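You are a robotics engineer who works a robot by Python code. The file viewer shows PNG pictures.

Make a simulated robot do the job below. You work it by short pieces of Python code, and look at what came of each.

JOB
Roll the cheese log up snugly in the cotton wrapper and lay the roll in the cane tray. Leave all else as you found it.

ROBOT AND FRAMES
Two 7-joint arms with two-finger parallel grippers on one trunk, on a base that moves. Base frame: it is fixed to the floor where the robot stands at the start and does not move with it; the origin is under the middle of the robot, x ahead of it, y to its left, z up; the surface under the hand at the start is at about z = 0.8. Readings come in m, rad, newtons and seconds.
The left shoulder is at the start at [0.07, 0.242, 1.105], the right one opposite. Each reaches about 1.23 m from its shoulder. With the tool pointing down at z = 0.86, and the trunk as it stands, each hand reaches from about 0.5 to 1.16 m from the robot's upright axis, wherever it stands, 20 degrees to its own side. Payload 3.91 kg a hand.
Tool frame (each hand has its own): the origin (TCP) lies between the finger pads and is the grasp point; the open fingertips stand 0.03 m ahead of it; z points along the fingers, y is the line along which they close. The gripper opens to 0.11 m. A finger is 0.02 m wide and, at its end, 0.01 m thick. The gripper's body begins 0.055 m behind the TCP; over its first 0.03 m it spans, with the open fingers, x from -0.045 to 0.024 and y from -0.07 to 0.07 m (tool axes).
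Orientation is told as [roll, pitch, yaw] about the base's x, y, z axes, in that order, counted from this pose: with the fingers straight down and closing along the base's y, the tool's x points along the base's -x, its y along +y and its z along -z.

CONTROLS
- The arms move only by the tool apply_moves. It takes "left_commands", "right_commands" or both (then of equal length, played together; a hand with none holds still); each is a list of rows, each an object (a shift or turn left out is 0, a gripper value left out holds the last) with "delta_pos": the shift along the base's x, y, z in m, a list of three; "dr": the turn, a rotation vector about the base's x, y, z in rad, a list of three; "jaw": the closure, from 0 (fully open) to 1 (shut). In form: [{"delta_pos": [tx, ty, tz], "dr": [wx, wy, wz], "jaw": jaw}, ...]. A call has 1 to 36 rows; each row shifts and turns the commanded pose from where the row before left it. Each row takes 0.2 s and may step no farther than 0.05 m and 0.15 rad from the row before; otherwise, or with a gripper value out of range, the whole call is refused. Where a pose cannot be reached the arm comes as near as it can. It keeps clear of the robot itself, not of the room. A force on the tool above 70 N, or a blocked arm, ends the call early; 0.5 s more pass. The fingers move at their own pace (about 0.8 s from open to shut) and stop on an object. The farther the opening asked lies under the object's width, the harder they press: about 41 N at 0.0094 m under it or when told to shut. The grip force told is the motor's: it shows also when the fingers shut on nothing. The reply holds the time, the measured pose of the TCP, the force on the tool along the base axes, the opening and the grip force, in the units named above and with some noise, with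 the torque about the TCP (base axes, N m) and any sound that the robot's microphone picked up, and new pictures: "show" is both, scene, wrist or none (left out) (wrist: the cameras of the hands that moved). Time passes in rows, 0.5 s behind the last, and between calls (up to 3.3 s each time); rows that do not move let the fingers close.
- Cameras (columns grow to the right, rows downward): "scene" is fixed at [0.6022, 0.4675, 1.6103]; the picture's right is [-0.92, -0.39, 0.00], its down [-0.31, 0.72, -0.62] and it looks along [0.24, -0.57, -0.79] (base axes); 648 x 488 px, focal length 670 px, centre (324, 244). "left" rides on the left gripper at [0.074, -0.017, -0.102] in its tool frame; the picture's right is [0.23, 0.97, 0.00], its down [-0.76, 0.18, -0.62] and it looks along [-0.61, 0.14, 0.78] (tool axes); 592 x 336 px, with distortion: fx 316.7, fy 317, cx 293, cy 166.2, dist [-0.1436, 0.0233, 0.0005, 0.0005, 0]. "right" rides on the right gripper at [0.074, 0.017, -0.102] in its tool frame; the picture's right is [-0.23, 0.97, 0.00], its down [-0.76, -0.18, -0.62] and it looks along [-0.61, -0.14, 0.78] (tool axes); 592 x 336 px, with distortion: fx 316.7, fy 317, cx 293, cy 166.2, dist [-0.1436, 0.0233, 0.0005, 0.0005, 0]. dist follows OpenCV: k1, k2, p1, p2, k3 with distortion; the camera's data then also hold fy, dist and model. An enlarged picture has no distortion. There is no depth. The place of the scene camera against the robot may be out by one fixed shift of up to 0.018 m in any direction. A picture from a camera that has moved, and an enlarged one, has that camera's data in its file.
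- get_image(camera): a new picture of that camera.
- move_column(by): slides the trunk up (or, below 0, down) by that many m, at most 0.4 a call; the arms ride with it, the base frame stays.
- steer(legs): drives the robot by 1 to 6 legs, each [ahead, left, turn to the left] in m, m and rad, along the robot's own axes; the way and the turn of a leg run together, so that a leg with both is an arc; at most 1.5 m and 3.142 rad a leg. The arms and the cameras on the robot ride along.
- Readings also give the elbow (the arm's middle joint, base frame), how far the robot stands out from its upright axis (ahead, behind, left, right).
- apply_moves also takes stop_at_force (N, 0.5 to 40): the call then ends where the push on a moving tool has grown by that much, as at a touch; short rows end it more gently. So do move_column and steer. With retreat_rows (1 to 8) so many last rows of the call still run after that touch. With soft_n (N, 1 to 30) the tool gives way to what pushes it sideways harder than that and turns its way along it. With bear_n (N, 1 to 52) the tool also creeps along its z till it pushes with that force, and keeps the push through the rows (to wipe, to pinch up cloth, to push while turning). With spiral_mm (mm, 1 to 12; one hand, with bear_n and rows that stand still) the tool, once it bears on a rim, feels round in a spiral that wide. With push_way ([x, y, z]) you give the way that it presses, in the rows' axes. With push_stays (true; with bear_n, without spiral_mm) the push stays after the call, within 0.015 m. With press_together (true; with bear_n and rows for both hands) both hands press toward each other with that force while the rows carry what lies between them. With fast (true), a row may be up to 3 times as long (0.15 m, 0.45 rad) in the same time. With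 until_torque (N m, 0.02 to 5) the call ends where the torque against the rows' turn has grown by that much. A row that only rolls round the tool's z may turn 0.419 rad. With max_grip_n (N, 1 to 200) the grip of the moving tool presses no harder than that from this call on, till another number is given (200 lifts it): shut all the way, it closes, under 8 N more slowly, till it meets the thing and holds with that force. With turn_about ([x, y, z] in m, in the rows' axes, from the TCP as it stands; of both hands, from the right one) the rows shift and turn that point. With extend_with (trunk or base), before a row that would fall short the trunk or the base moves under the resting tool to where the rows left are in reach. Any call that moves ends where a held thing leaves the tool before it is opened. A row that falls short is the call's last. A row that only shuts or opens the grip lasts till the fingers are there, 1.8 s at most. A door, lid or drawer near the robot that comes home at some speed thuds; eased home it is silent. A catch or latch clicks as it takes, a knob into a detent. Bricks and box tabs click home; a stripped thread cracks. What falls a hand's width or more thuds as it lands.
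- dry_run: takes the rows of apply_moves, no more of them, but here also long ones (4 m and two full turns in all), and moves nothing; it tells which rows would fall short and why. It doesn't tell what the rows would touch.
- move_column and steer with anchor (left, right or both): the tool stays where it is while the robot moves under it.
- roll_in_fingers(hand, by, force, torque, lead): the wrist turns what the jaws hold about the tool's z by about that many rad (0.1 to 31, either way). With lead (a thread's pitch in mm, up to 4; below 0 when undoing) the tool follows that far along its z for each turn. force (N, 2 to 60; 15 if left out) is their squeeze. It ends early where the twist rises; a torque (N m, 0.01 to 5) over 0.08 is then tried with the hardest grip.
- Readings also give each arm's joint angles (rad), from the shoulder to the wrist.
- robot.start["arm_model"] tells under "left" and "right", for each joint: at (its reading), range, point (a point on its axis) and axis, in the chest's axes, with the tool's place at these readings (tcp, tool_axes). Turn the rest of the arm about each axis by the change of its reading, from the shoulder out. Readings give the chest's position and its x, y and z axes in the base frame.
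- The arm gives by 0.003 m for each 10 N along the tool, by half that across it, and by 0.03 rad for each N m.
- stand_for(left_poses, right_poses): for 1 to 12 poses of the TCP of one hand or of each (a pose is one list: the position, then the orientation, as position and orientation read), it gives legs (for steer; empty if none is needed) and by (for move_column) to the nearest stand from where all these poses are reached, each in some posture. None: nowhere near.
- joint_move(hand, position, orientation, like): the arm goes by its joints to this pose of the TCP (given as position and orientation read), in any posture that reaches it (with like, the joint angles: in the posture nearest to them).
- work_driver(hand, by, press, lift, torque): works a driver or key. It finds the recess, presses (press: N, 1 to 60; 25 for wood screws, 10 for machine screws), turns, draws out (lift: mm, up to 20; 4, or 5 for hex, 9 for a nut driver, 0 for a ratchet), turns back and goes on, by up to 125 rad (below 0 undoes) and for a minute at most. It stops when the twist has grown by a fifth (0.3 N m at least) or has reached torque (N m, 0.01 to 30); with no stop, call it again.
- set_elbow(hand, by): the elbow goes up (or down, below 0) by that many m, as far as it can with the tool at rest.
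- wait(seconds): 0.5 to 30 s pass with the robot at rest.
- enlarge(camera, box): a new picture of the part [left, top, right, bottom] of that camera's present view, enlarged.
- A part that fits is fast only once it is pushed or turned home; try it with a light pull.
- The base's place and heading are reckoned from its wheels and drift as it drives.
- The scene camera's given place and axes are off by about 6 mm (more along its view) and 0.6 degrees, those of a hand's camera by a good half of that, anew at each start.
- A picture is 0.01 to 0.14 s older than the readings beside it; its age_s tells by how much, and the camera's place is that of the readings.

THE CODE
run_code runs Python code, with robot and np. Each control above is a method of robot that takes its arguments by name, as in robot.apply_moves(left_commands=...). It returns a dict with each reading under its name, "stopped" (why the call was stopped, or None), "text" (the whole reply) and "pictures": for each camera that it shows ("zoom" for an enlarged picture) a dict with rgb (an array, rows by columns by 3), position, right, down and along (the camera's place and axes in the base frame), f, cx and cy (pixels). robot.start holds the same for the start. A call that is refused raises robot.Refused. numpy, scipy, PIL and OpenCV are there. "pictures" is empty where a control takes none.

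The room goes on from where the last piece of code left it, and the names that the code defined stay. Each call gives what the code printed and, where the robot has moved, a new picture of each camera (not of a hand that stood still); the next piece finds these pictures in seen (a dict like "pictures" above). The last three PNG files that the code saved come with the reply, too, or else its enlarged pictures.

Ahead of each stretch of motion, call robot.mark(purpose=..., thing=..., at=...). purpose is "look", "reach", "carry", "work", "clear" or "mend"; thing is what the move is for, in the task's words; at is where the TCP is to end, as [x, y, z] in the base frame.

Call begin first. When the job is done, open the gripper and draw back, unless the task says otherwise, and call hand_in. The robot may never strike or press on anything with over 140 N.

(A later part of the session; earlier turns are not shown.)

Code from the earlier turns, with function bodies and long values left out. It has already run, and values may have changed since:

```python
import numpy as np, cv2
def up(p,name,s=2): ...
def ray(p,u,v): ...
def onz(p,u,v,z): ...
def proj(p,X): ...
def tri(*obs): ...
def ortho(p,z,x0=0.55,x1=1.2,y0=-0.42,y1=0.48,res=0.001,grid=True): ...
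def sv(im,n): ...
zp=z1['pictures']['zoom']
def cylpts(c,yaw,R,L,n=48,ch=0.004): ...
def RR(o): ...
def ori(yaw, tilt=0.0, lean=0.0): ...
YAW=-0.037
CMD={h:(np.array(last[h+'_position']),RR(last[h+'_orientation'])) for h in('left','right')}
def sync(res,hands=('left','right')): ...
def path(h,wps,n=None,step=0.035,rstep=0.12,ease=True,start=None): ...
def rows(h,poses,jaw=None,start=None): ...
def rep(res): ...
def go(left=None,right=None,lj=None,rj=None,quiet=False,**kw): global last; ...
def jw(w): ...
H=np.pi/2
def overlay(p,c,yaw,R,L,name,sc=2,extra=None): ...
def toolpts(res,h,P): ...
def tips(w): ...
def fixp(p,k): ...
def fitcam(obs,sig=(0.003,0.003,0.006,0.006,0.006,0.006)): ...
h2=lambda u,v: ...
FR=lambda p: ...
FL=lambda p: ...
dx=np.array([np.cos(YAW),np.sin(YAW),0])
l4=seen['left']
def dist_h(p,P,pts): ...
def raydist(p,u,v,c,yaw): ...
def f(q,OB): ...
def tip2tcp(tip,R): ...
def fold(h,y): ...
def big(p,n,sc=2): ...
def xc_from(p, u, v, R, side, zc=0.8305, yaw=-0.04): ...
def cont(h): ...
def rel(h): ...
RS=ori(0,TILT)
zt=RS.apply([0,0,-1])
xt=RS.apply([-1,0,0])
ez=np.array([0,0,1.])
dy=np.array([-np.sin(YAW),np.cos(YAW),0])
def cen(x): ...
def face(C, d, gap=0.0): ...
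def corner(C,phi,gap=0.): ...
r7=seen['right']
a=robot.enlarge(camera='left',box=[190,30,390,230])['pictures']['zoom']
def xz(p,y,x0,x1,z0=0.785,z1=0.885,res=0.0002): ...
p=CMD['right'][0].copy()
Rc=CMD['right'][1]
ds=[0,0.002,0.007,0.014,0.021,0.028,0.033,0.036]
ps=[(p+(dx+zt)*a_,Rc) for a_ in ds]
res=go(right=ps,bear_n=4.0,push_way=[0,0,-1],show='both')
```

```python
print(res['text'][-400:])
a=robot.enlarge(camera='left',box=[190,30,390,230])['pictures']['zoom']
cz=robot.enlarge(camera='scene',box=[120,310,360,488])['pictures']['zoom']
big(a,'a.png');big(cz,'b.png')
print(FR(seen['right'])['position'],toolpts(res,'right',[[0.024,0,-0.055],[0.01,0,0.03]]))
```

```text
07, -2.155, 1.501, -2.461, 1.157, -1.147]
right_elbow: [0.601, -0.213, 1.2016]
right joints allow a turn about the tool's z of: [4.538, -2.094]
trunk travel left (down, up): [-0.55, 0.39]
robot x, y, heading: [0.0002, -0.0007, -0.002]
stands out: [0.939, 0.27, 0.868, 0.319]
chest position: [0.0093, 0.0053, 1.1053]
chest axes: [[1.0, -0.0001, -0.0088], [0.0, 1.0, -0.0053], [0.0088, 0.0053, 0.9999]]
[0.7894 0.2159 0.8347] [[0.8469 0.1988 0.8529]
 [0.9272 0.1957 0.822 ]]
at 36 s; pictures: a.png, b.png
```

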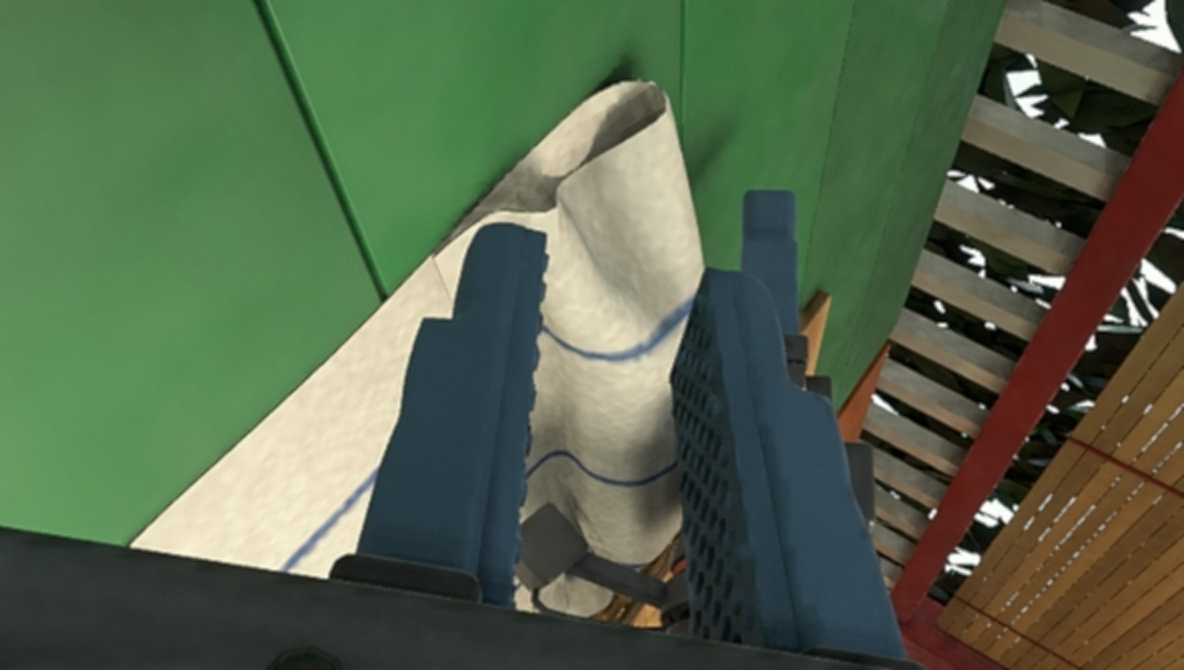

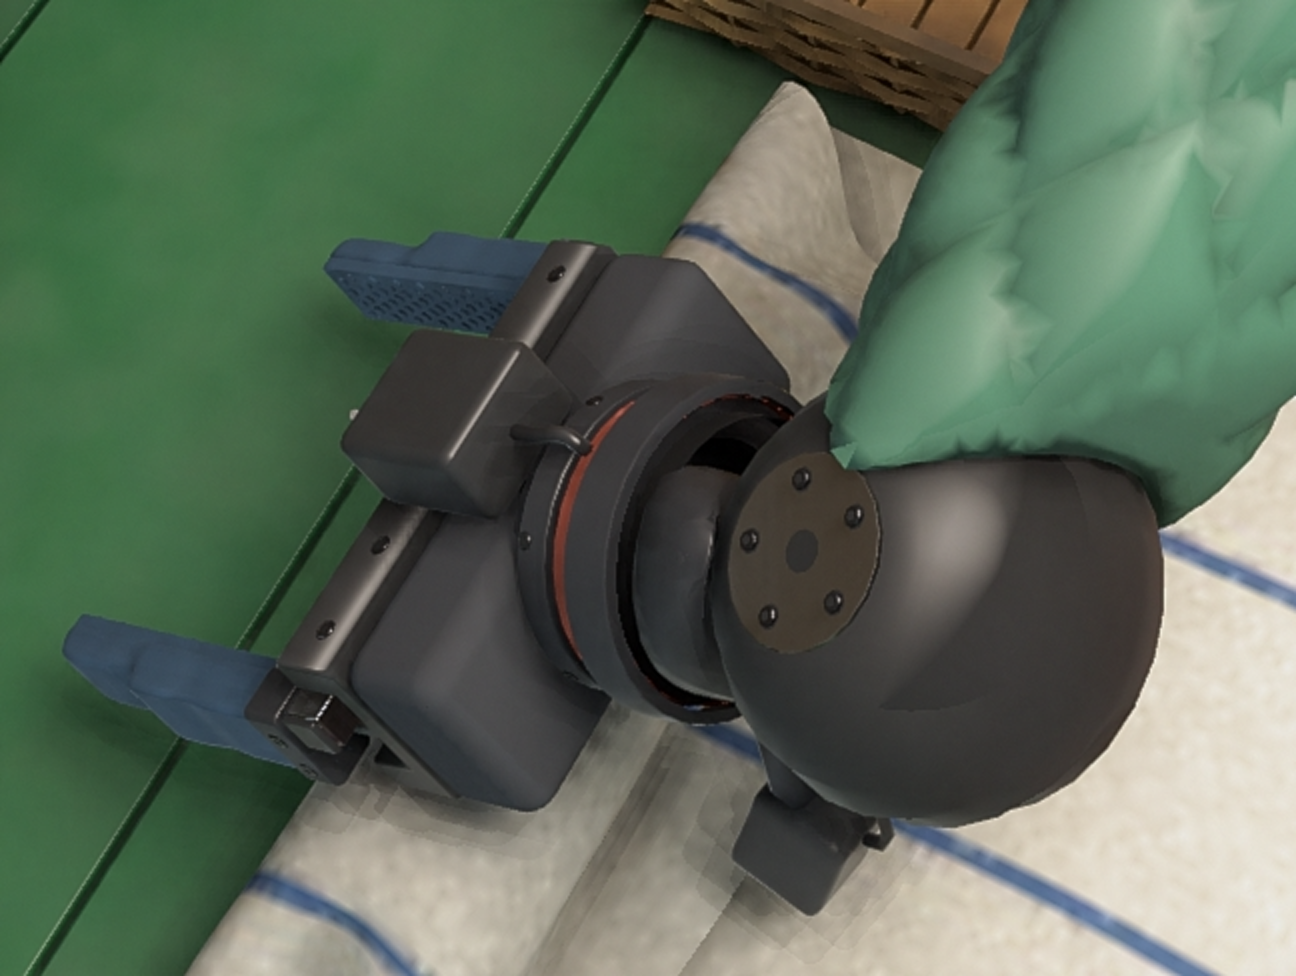

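```python
PT=np.array([0.8399,0.2,0.8692])
tg=PT+0.043*zt+0.001*xt
p=CMD['right'][0].copy();print(p,tg)
robot.mark(purpose='mend',thing='seat the fingers on the cheese log in the cotton wrapper',at=[float(x) for x in tg])
ps=[(p+np.array([-0.006,0,0.003]),RS),(p*0.45+tg*0.55+[0,0,0.005],RS),(tg-xt*0.004,RS),(tg-xt*0.001,RS),(tg,RS),(tg,RS),(tg,RS)]
res=go(right=ps)
```

```text
[0.9064 0.1965 0.8458] [0.8766 0.1986 0.8468]
t: 37.8
left_position: [0.7304, 0.4602, 0.9142]
left_orientation: [0.997, -0.003, -2.107]
left_ft_force: [0.8, 0.1, -0.1]
left_mean force: [0.09, 0.4, 0.22]
left_ft_torque: [-0.02, -0.01, 0.03]
left_gripper_width: 0.0219
left_grip_force: 0.0
left_joint angles: [1.127, 1.484, -1.265, 2.063, 1.389, -0.469, -1.478]
left_elbow: [0.1465, 0.7794, 1.0801]
right_position: [0.8761, 0.1984, 0.8481]
right_orientation: [0.0, -1.05, -0.041]
right_ft_force: [1.6, 0.5, 4.1]
right_mean force: [1.5, -0.12, 3.54]
right_ft_torque: [0.13, 0.06, -0.06]
right_gripper_width: 0.0954
right_grip_force: 0.0
right_joint angles: [1.801, 0.009, -2.152, 1.569, -2.475, 1.211, -1.107]
right_elbow: [0.6039, -0.2146, 1.2081]
right joints allow a turn about the tool's z of: [4.538, -2.094]
trunk travel left (down, up): [-0.55, 0.39]
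robot x, y, heading: [0.0002, -0.0007, -0.002]
stands out: [0.91, 0.27, 0.868, 0.319]
chest position: [0.0088, 0.0052, 1.1054]
chest axes: [[1.0, -0.0001, -0.0084], [0.0, 1.0, -0.0052], [0.0084, 0.0052, 1.0]]
at 38 s; pictures: scene, right
```

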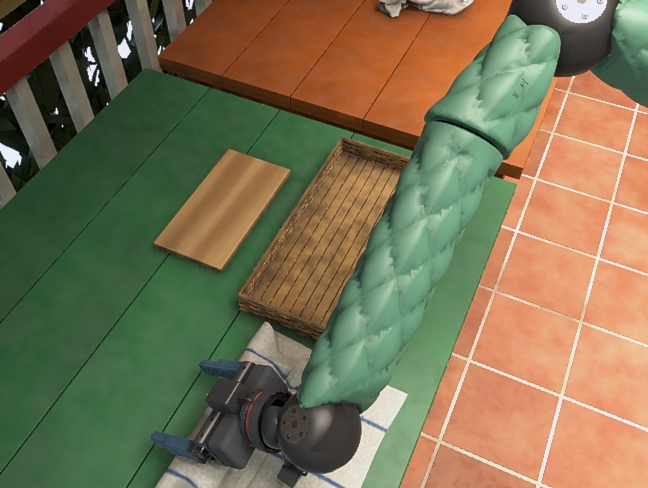

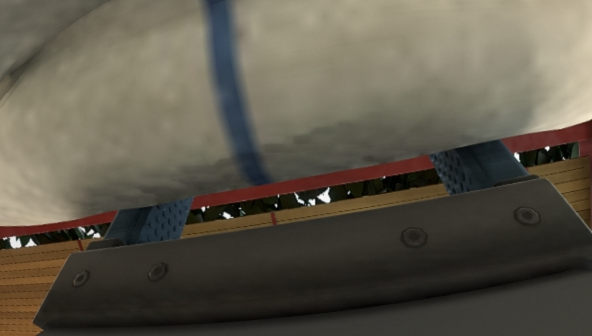

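```python
p=CMD['right'][0].copy()
ds=[0.0015,0.005,0.010,0.015,0.020,0.025,0.030]
ps=[(p-(dx+zt)*a_,RS) for a_ in ds]
robot.mark(purpose='work',thing='roll the cheese log up in the cotton wrapper',at=[float(x) for x in ps[-1][0]])
res=go(right=ps,bear_n=5.0,push_way=[0,0,-1],push_stays=True,show='both')
print(ps[-1][0])
a=robot.enlarge(camera='left',box=[190,30,390,230])['pictures']['zoom']
cz=robot.enlarge(camera='scene',box=[150,310,390,488])['pictures']['zoom']
big(a,'a.png');big(cz,'b.png')
```

```text
t: 39.7
left_position: [0.7305, 0.4603, 0.9142]
left_orientation: [0.997, -0.003, -2.107]
left_ft_force: [-0.3, 0.9, -0.4]
left_ft_torque: [-0.01, 0.01, 0.0]
left_gripper_width: 0.0219
left_grip_force: 0.0
left_joint angles: [1.127, 1.484, -1.265, 2.063, 1.389, -0.469, -1.478]
left_elbow: [0.1465, 0.7794, 1.0801]
right_position: [0.8215, 0.2016, 0.8539]
right_orientation: [-0.007, -1.05, -0.032]
right_ft_force: [2.3, 0.5, 3.2]
right_still pressing with: 5
right_ft_torque: [0.03, -0.01, 0.0]
right_gripper_width: 0.0954
right_grip_force: 0.1
right_joint angles: [1.826, 0.014, -2.142, 1.695, -2.475, 1.304, -1.049]
right_elbow: [0.6003, -0.2228, 1.2218]
right joints allow a turn about the tool's z of: [4.538, -2.269]
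trunk travel left (down, up): [-0.55, 0.39]
robot x, y, heading: [0.0002, -0.0007, -0.002]
stands out: [0.854, 0.27, 0.868, 0.319]
chest position: [0.0088, 0.0053, 1.1054]
chest axes: [[1.0, -0.0001, -0.0084], [0.0, 1.0, -0.0053], [0.0084, 0.0053, 1.0]]
[0.8207 0.2007 0.8618]
at 40 s; pictures: scene, right, a.png, b.png
```

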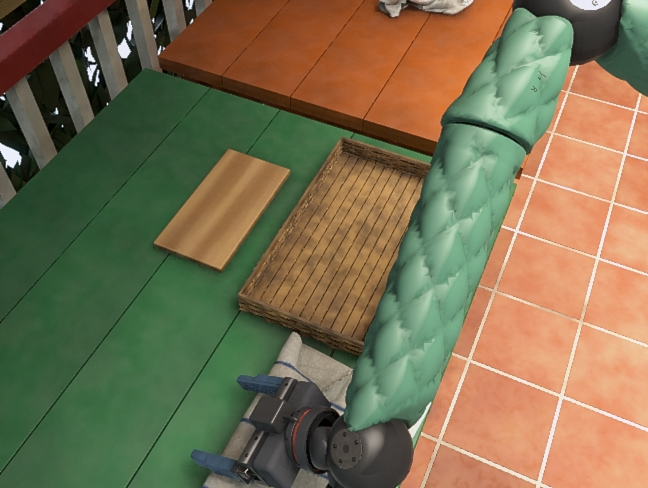

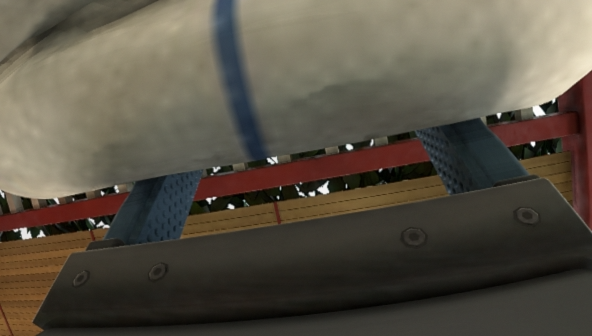

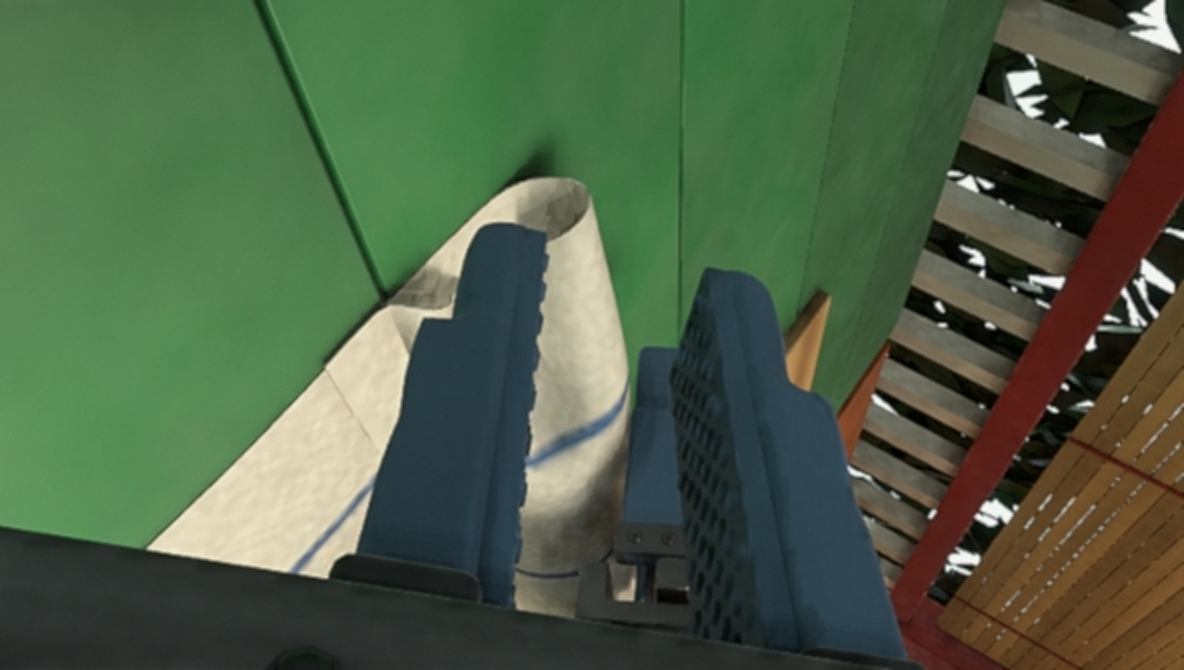

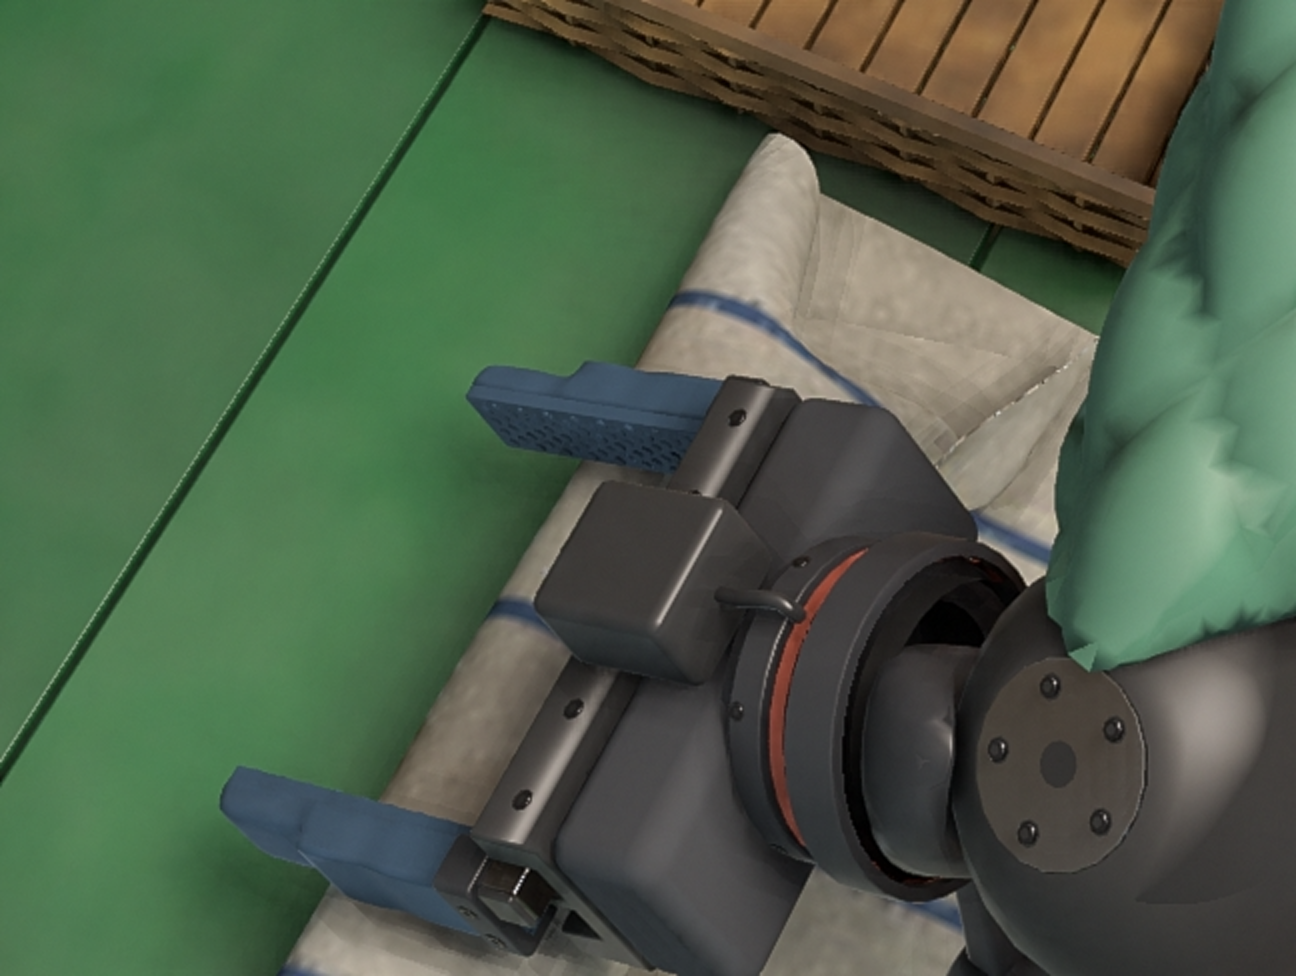

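```python
r8=seen['right'] if 'right' in seen else res['pictures']['right']
print('scene far side',[xc_from(cz,*h2(u,v),0.0285,-1,zc=0.827) for u,v in((670,300),(490,610),(280,968))])
l8=robot.get_image(camera='left')['pictures']['left']
print('left corner now',onz(FL(a),*h2(325,370),0.803),'before',onz(FL(a),*h2(435,257),0.803))
print('right',onz(cz,*h2(1065,365),0.81),onz(cz,*h2(985,505),0.805))
b=robot.enlarge(camera='right',box=[0,0,300,170])['pictures']['zoom']
big(b,'a.png');big(l8,'b.png')
print(toolpts(res,'right',[[0.024,0,-0.055],[0.01,0,0.03]]))
for u,v in((100,188),(260,160),(400,132)):
    o,d=ray(FR(r8),u,v);print(o+d*(0.795-o[0])/d[0])
```

```text
scene far side [0.8007, 0.8007, 0.8012]
left corner now [0.7461 0.354  0.803 ] before [0.7907 0.3512 0.803 ]
right [0.7352 0.0764 0.81  ] [0.7399 0.1158 0.805 ]
[[0.7619 0.2039 0.8604]
 [0.8425 0.2007 0.8303]]
[0.795  0.1312 0.8502]
[0.795  0.1923 0.8508]
[0.795  0.2342 0.85  ]
at 40 s; pictures: a.png, b.png
```

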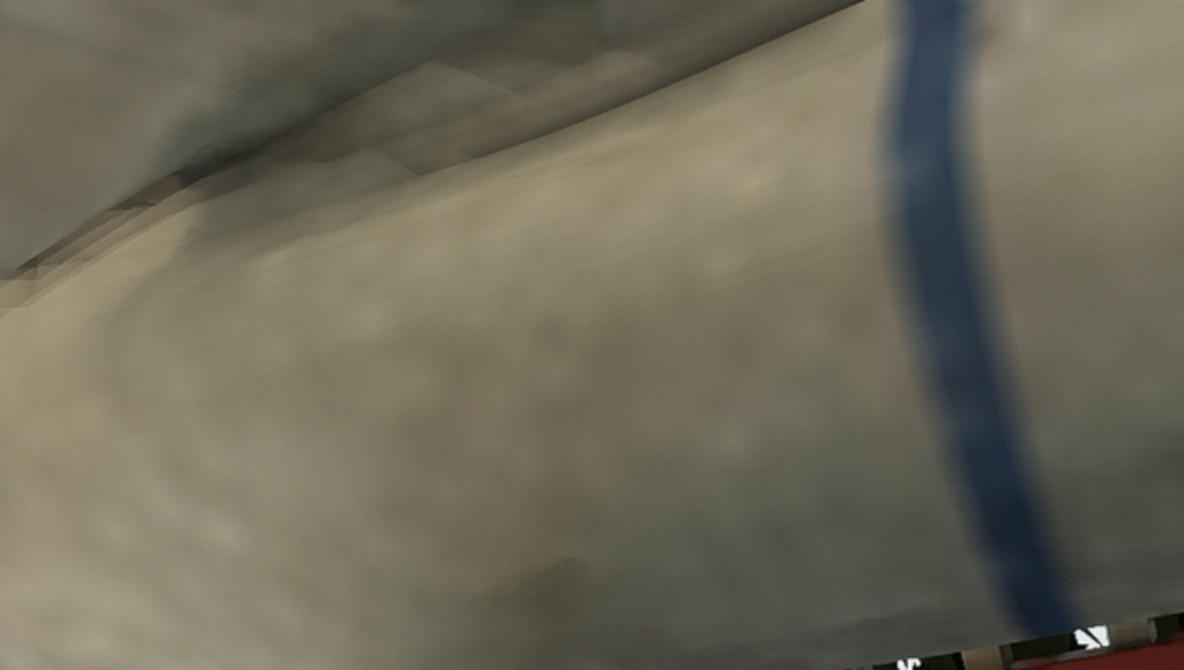

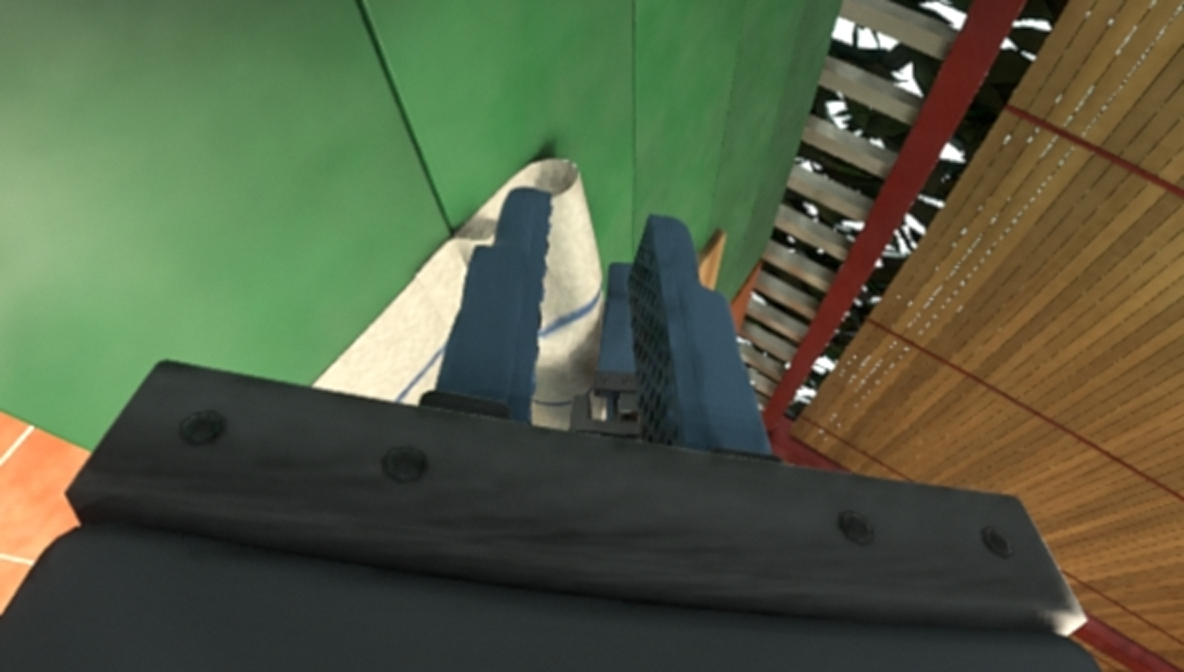

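```python
s8=robot.get_image(camera='scene')['pictures']['scene']
cz=robot.enlarge(camera='scene',box=[330,350,490,470])['pictures']['zoom']
big(cz,'a.png')
sv(np.hstack([ortho(s8,0.802,0.55,0.95,0.0,0.4,0.0006),ortho(FL(l8),0.802,0.55,0.95,0.1,0.5,0.0006)]),'b.png')
```

```text
at 40 s; pictures: a.png, b.png
```

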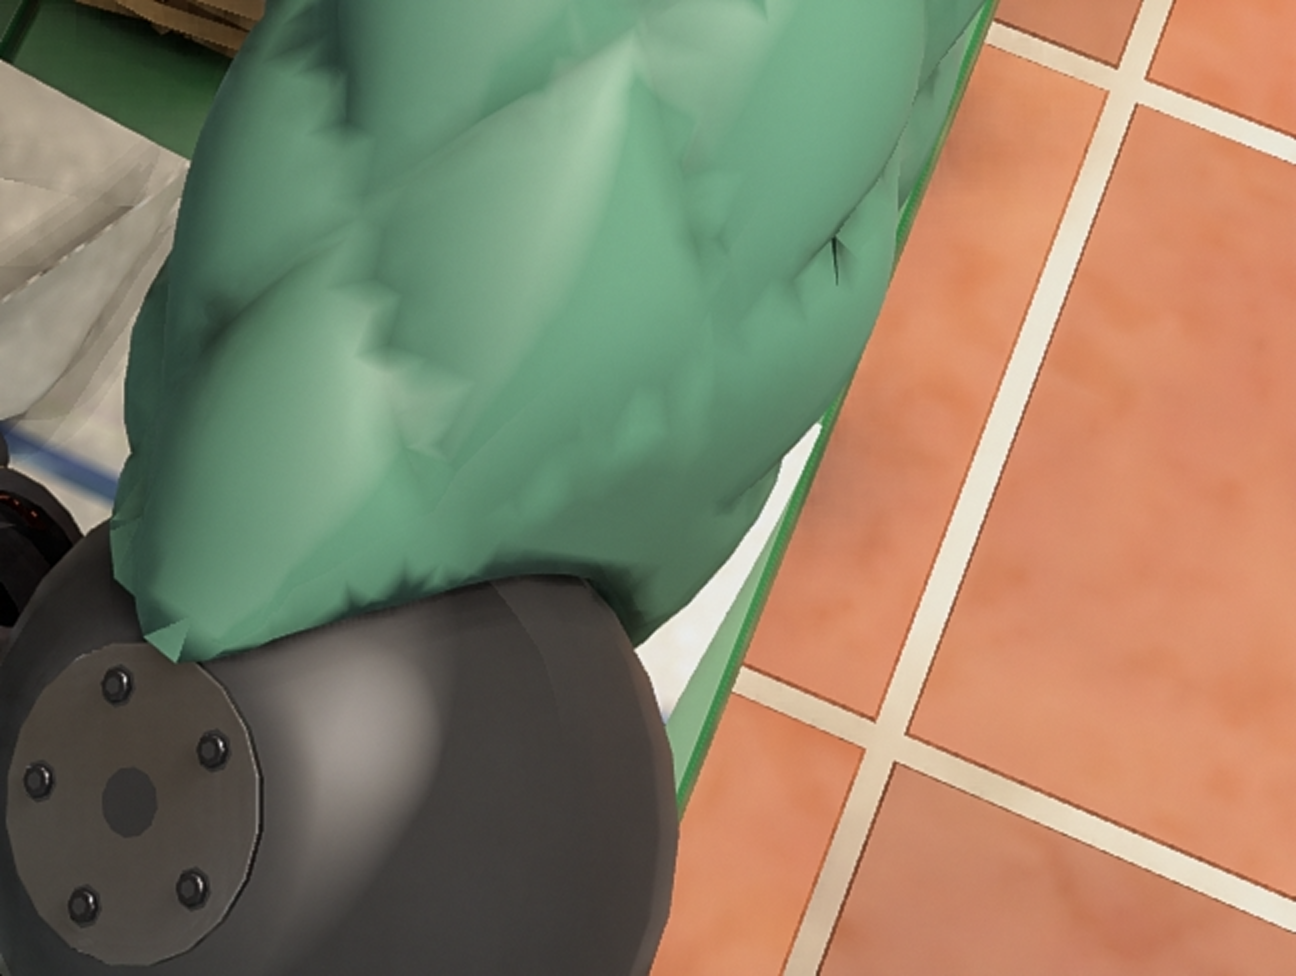

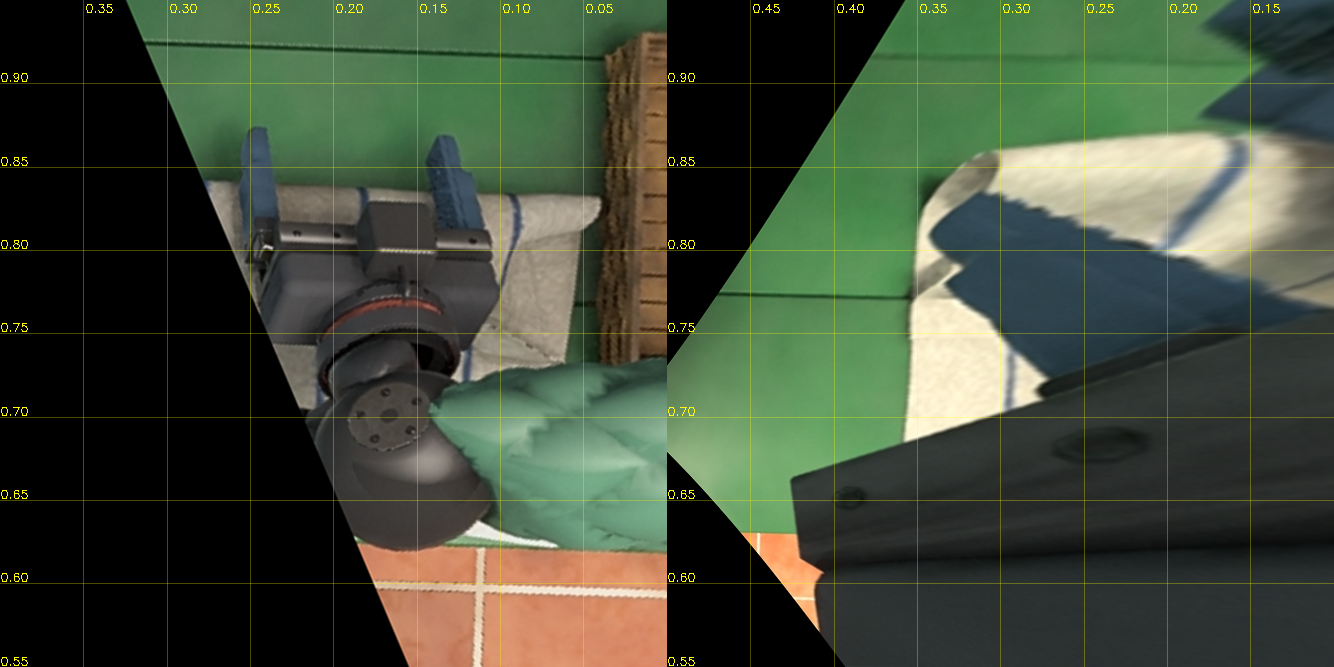

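```python
sync(res,['right'])
ZC=0.827
def cen(x,z=None): return np.array([x,0.2+(x-0.87)*np.tan(YAW)-0.002,ZC if z is None else z])
def grip(C,tilt,d=0.004,side=0.):
    R=ori(-H,tilt);z=R.apply([0,0,-1]);lat=np.cross(dy,-z)   # lat: toward the far finger
    return (C+(d-0.03)*z+side*lat,R)
C=cen(0.797);p=CMD['right'][0]
Rp=path('right',[(p+[-0.004,0,0.018],ori(-0.05,-1.03)),((0.785,0.201,0.908),ori(-0.6,-0.83)),((0.765,0.201,0.908),ori(-1.2,-0.63)),grip(C,-0.5,-0.045)],rstep=0.135)
print(len(Rp),grip(C,0.)[0],grip(C,0,side=0.01)[0])
for t in(0.6,0.75,0.9):
    print(t,robot.dry_run(right_commands=rows('right',Rp+[grip(C,-0.55),grip(cen(0.815),0),grip(cen(0.835),t),grip(cen(0.8),-0.6)]))['text'])
robot.mark(purpose='mend',thing='grip the cheese log in the cotton wrapper to turn it',at=[float(x) for x in Rp[-1][0]])
res=go(right=Rp,rj=[None]*3+[jw(0.08)]*(len(Rp)-3),show='both')
```

```text
15 [0.797  0.2007 0.853 ] [0.807  0.2003 0.853 ]
0.6 every row is in reach
0.75 every row is in reach
0.9 every row is in reach
t: 43.4
left_position: [0.7304, 0.4601, 0.9143]
left_orientation: [0.997, -0.003, -2.107]
left_ft_force: [0.2, -0.8, 0.6]
left_ft_torque: [-0.02, 0.02, 0.01]
left_gripper_width: 0.0219
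left_grip_force: 0.1
left_joint angles: [1.127, 1.484, -1.265, 2.063, 1.391, -0.469, -1.48]
left_elbow: [0.1465, 0.7794, 1.0801]
right_position: [0.7604, 0.2013, 0.8918]
right_orientation: [0.504, 0.002, -1.612]
right_ft_force: [-0.7, -0.1, -0.6]
right_ft_torque: [0.0, -0.03, -0.03]
right_gripper_width: 0.08
right_grip_force: 0.0
right_joint angles: [1.559, 0.169, -1.632, 1.71, -2.103, 1.518, 0.045]
right_elbow: [0.6091, -0.2965, 1.0978]
right joints allow a turn about the tool's z of: [3.491, -3.142]
trunk travel left (down, up): [-0.55, 0.39]
robot x, y, heading: [0.0002, -0.0007, -0.002]
stands out: [0.82, 0.27, 0.867, 0.356]
chest position: [0.0089, 0.0048, 1.1053]
chest axes: [[1.0, 0.0, -0.0085], [0.0, 1.0, -0.0049], [0.0085, 0.0049, 1.0]]
at 43 s; pictures: scene, right
```

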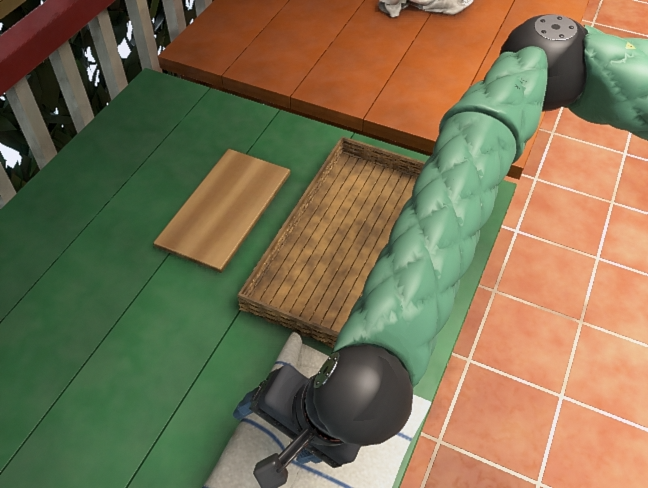

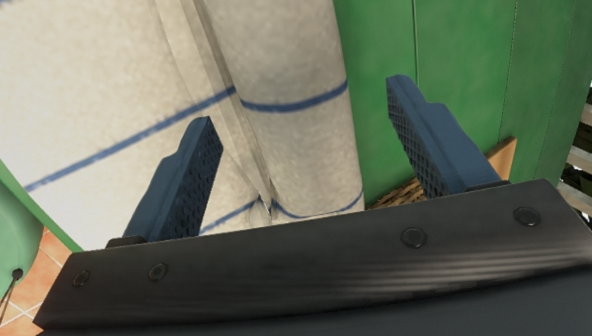

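```python
r9=seen['right'];s9=seen['scene']
a=robot.enlarge(camera='right',box=[100,0,400,240])['pictures']['zoom']
cz=robot.enlarge(camera='scene',box=[190,360,360,488])['pictures']['zoom']
big(a,'a.png');big(cz,'b.png')
sv(ortho(FR(r9),0.803,0.6,0.9,0.05,0.3,0.0004),'c.png')
for u,v in((335,5),(348,90),(364,200)): print('far',xc_from(FR(r9),u,v,0.0285,-1,zc=0.827))
for u,v in((203,5),(240,95),(272,200)): print('near',xc_from(FR(r9),u,v,0.0285,1,zc=0.827))
```

```text
far 0.7938
far 0.7937
far 0.7944
near 0.7878
near 0.79
near 0.7856
at 43 s; pictures: a.png, b.png, c.png
```

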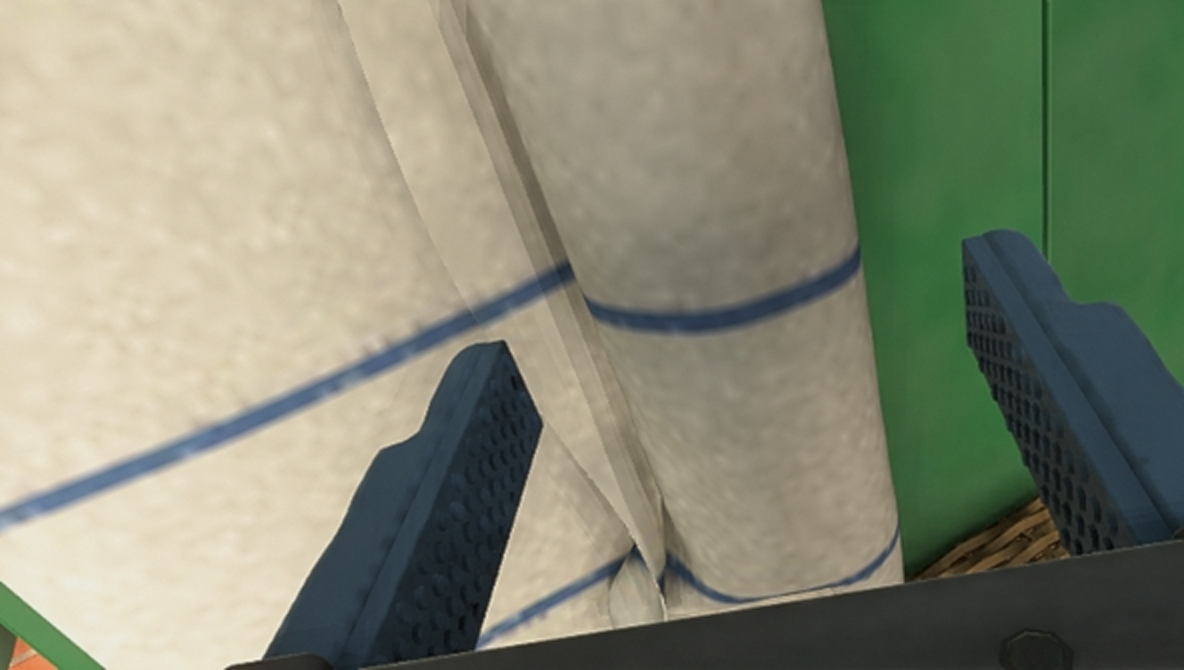

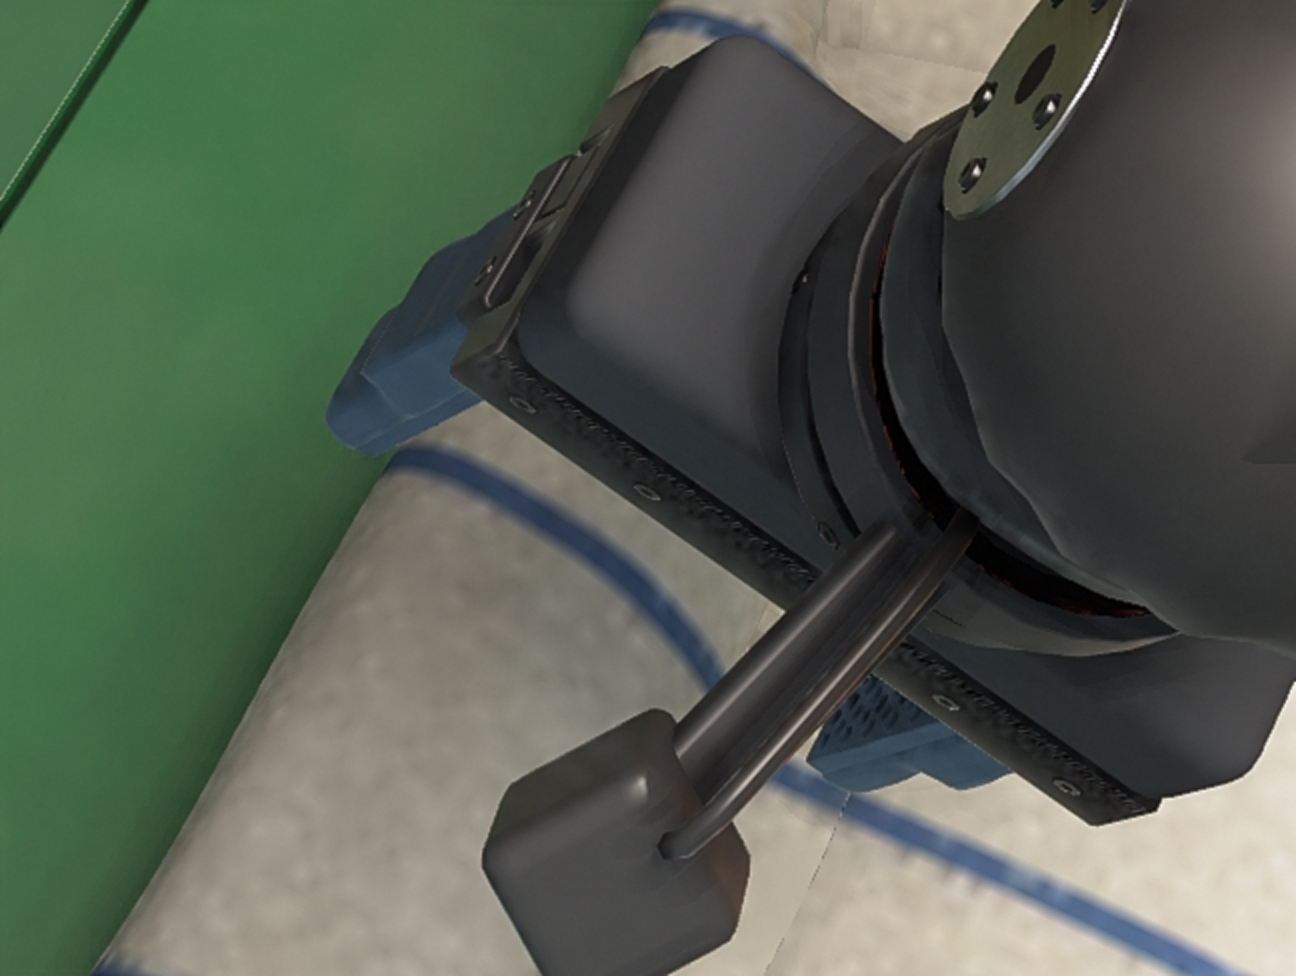

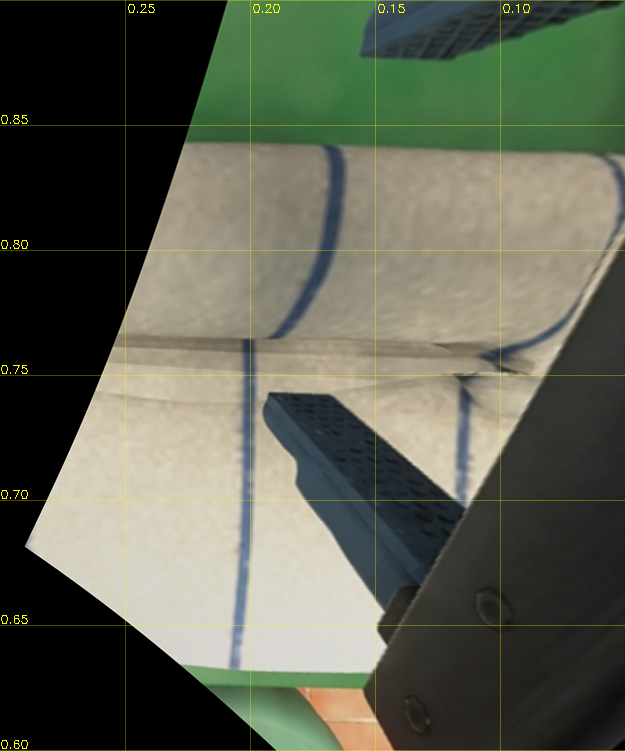

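```python
C=cen(0.793)
g=grip(C,-0.45,0.002)
Rp=path('right',[g],n=5)+[g]
robot.mark(purpose='reach',thing='cheese log in the cotton wrapper',at=[float(x) for x in g[0]])
res=go(right=Rp,rj=[None,None,jw(0.074),None,None,1.0],max_grip_n=15,show='both')
```

```text
t: 46.4
left_position: [0.7304, 0.4603, 0.9142]
left_orientation: [0.997, -0.003, -2.107]
left_ft_force: [1.2, 0.2, 0.1]
left_ft_torque: [0.01, -0.01, -0.01]
left_gripper_width: 0.0219
left_grip_force: 0.1
left_joint angles: [1.127, 1.484, -1.265, 2.063, 1.389, -0.469, -1.478]
left_elbow: [0.1465, 0.7794, 1.0801]
right_position: [0.7807, 0.2019, 0.851]
right_orientation: [0.45, -0.002, -1.616]
right_ft_force: [-0.2, 0.4, 0.4]
right_ft_torque: [0.01, 0.01, -0.03]
right_gripper_width: 0.0593
right_grip_force: 12.4
right_joint angles: [1.517, 0.161, -1.646, 1.639, -2.089, 1.475, -0.003]
right_elbow: [0.6114, -0.2906, 1.074]
right joints allow a turn about the tool's z of: [3.491, -3.142]
trunk travel left (down, up): [-0.55, 0.39]
robot x, y, heading: [0.0002, -0.0007, -0.002]
stands out: [0.83, 0.27, 0.867, 0.356]
chest position: [0.0091, 0.0049, 1.1053]
chest axes: [[1.0, 0.0, -0.0086], [0.0, 1.0, -0.005], [0.0086, 0.005, 1.0]]
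at 46 s; pictures: scene, right
```

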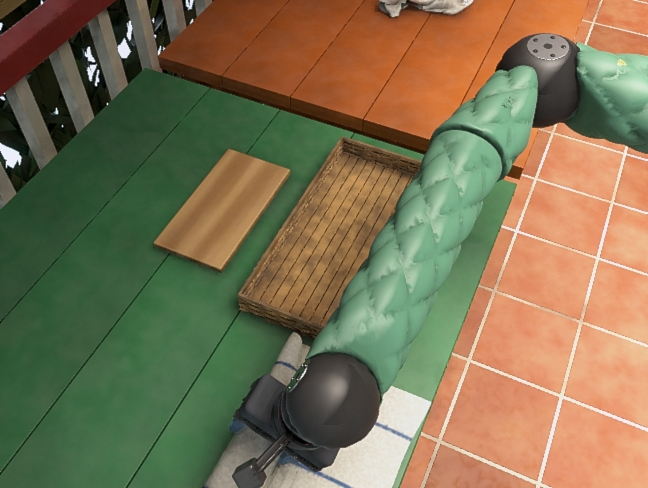

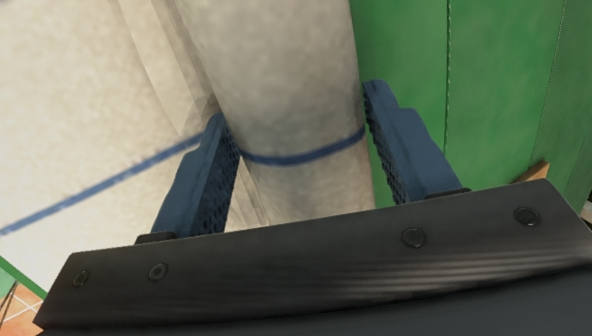

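```python
def hlift(t,base=0.003,Rg=0.030): return max(base,(Rg+0.011)*np.sin(abs(t))+0.003*np.cos(t)-0.023)
def ease(n):
    w=np.ones(n);w[0]=w[-1]=0.45;w[1]=w[-2]=0.85;return np.cumsum(w)/w.sum()
T0,T1=-0.45,0.92
Rp=[]
for e in ease(11):
    t=T0+(T1-T0)*e;Cx=0.793+0.0285*(t-T0)+0.025*e
    Cc=cen(Cx,ZC+min(hlift(t),0.003+0.02*e))+[0,0.002*e,0];Rp.append(grip(Cc,t,0.002))
print(Cc)
robot.mark(purpose='work',thing='turn the cheese log back to tuck the edge of the cotton wrapper',at=[float(x) for x in Rp[-1][0]])
res=go(right=Rp,show='both')
a=robot.enlarge(camera='left',box=[190,30,390,230])['pictures']['zoom']
cz=robot.enlarge(camera='scene',box=[150,310,420,488])['pictures']['zoom']
big(a,'a.png');big(cz,'b.png')
```

```text
[0.857  0.2005 0.8384]
t: 49.6
left_position: [0.7307, 0.4601, 0.9142]
left_orientation: [0.997, -0.003, -2.107]
left_ft_force: [0.3, 0.0, 0.4]
left_ft_torque: [-0.01, -0.01, 0.04]
left_gripper_width: 0.0219
left_grip_force: 0.1
left_joint angles: [1.148, 1.485, -1.285, 2.066, 1.384, -0.469, -1.471]
left_elbow: [0.1476, 0.7768, 1.0819]
right_position: [0.8714, 0.1979, 0.8539]
right_orientation: [-0.802, -0.001, -1.608]
right_ft_force: [0.1, -0.2, -3.9]
right_ft_torque: [-0.01, -0.08, 0.01]
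right_gripper_width: 0.0585
right_grip_force: 11.7
right_joint angles: [1.623, -0.271, -2.321, 0.468, -0.358, 1.936, -0.895]
right_elbow: [0.5845, -0.0737, 1.1058]
right hand out of reach, approached as far as the arm can: row 10 (row 10: joint 6 at its end (1 is at the shoulder); short by 0.004 m and 0.052 rad)
right joints allow a turn about the tool's z of: [3.84, -2.094]
trunk travel left (down, up): [-0.55, 0.39]
robot x, y, heading: [0.0002, -0.0007, -0.002]
stands out: [1.074, 0.27, 0.869, 0.32]
chest position: [0.0098, 0.0068, 1.105]
chest axes: [[1.0, -0.0001, -0.0098], [0.0, 1.0, -0.0061], [0.0098, 0.006, 0.9999]]
at 50 s; pictures: scene, right, a.png, b.png
```

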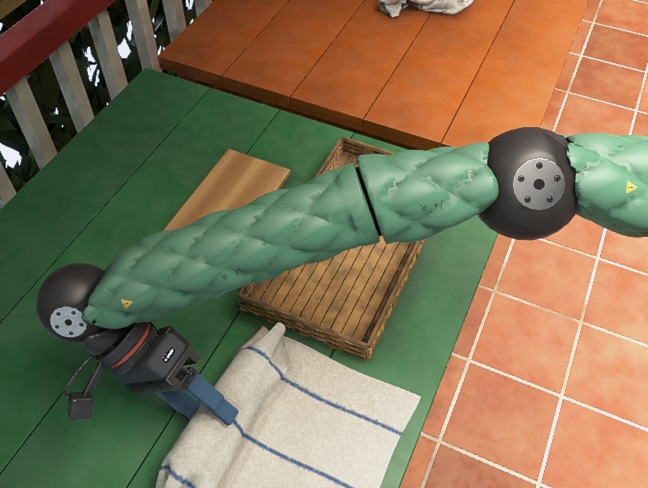

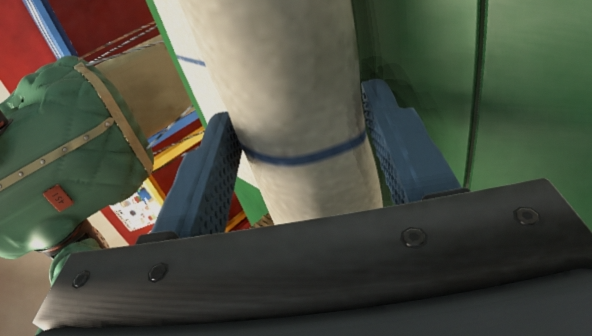

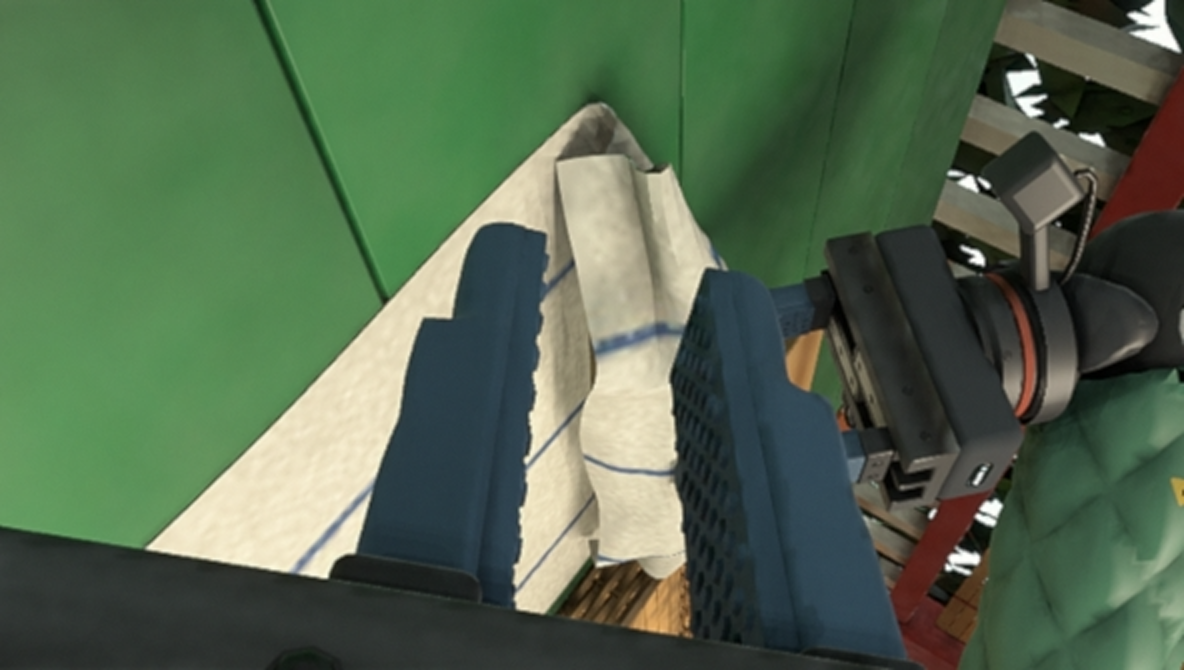

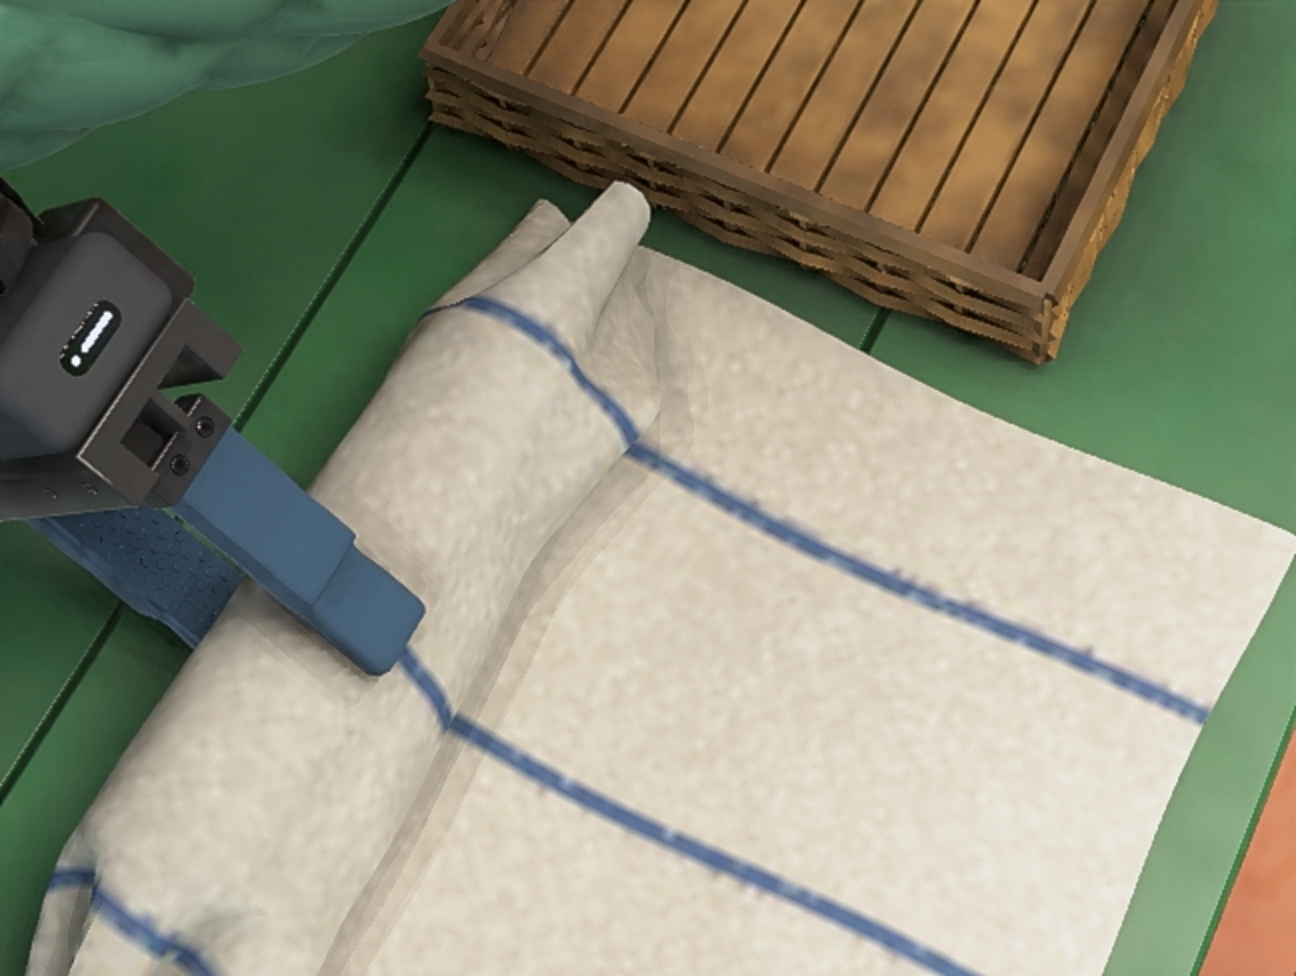

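```python
sync(res,['right'])
p,Rc=CMD['right'];z=Rc.apply([0,0,-1]);Cnow=p+0.028*z;print('log',Cnow)
print('hem mid',tri((cz,*h2(450,722)),(FL(a),*h2(584,457))))
print('hem right',tri((cz,*h2(636,440)),(FL(a),*h2(597,558))))
print('tail',onz(cz,*h2(1208,718),0.802),onz(cz,*h2(1296,535),0.802))
for h in (0.803,0.81,0.82): print(h,onz(FL(a),*h2(584,457),h),onz(FL(a),*h2(598,350),h),onz(cz,*h2(450,722),h))
```

```text
log [0.8513 0.1986 0.8344]
hem mid (array([0.8165, 0.2066, 0.822 ]), [0.003, 0.003])
hem right (array([0.8059, 0.1189, 0.8271]), [0.0024, 0.0024])
tail [0.6431 0.1222 0.802 ] [0.6379 0.0639 0.802 ]
0.803 [0.8316 0.1538 0.803 ] [0.8516 0.2197 0.803 ] [0.8248 0.2009 0.803 ]
0.81 [0.8248 0.1735 0.81  ] [0.8439 0.2364 0.81  ] [0.8228 0.2033 0.81  ]
0.82 [0.815  0.2017 0.82  ] [0.8328 0.2601 0.82  ] [0.8201 0.2066 0.82  ]
at 50 s; pictures: none, as the robot has not moved
```

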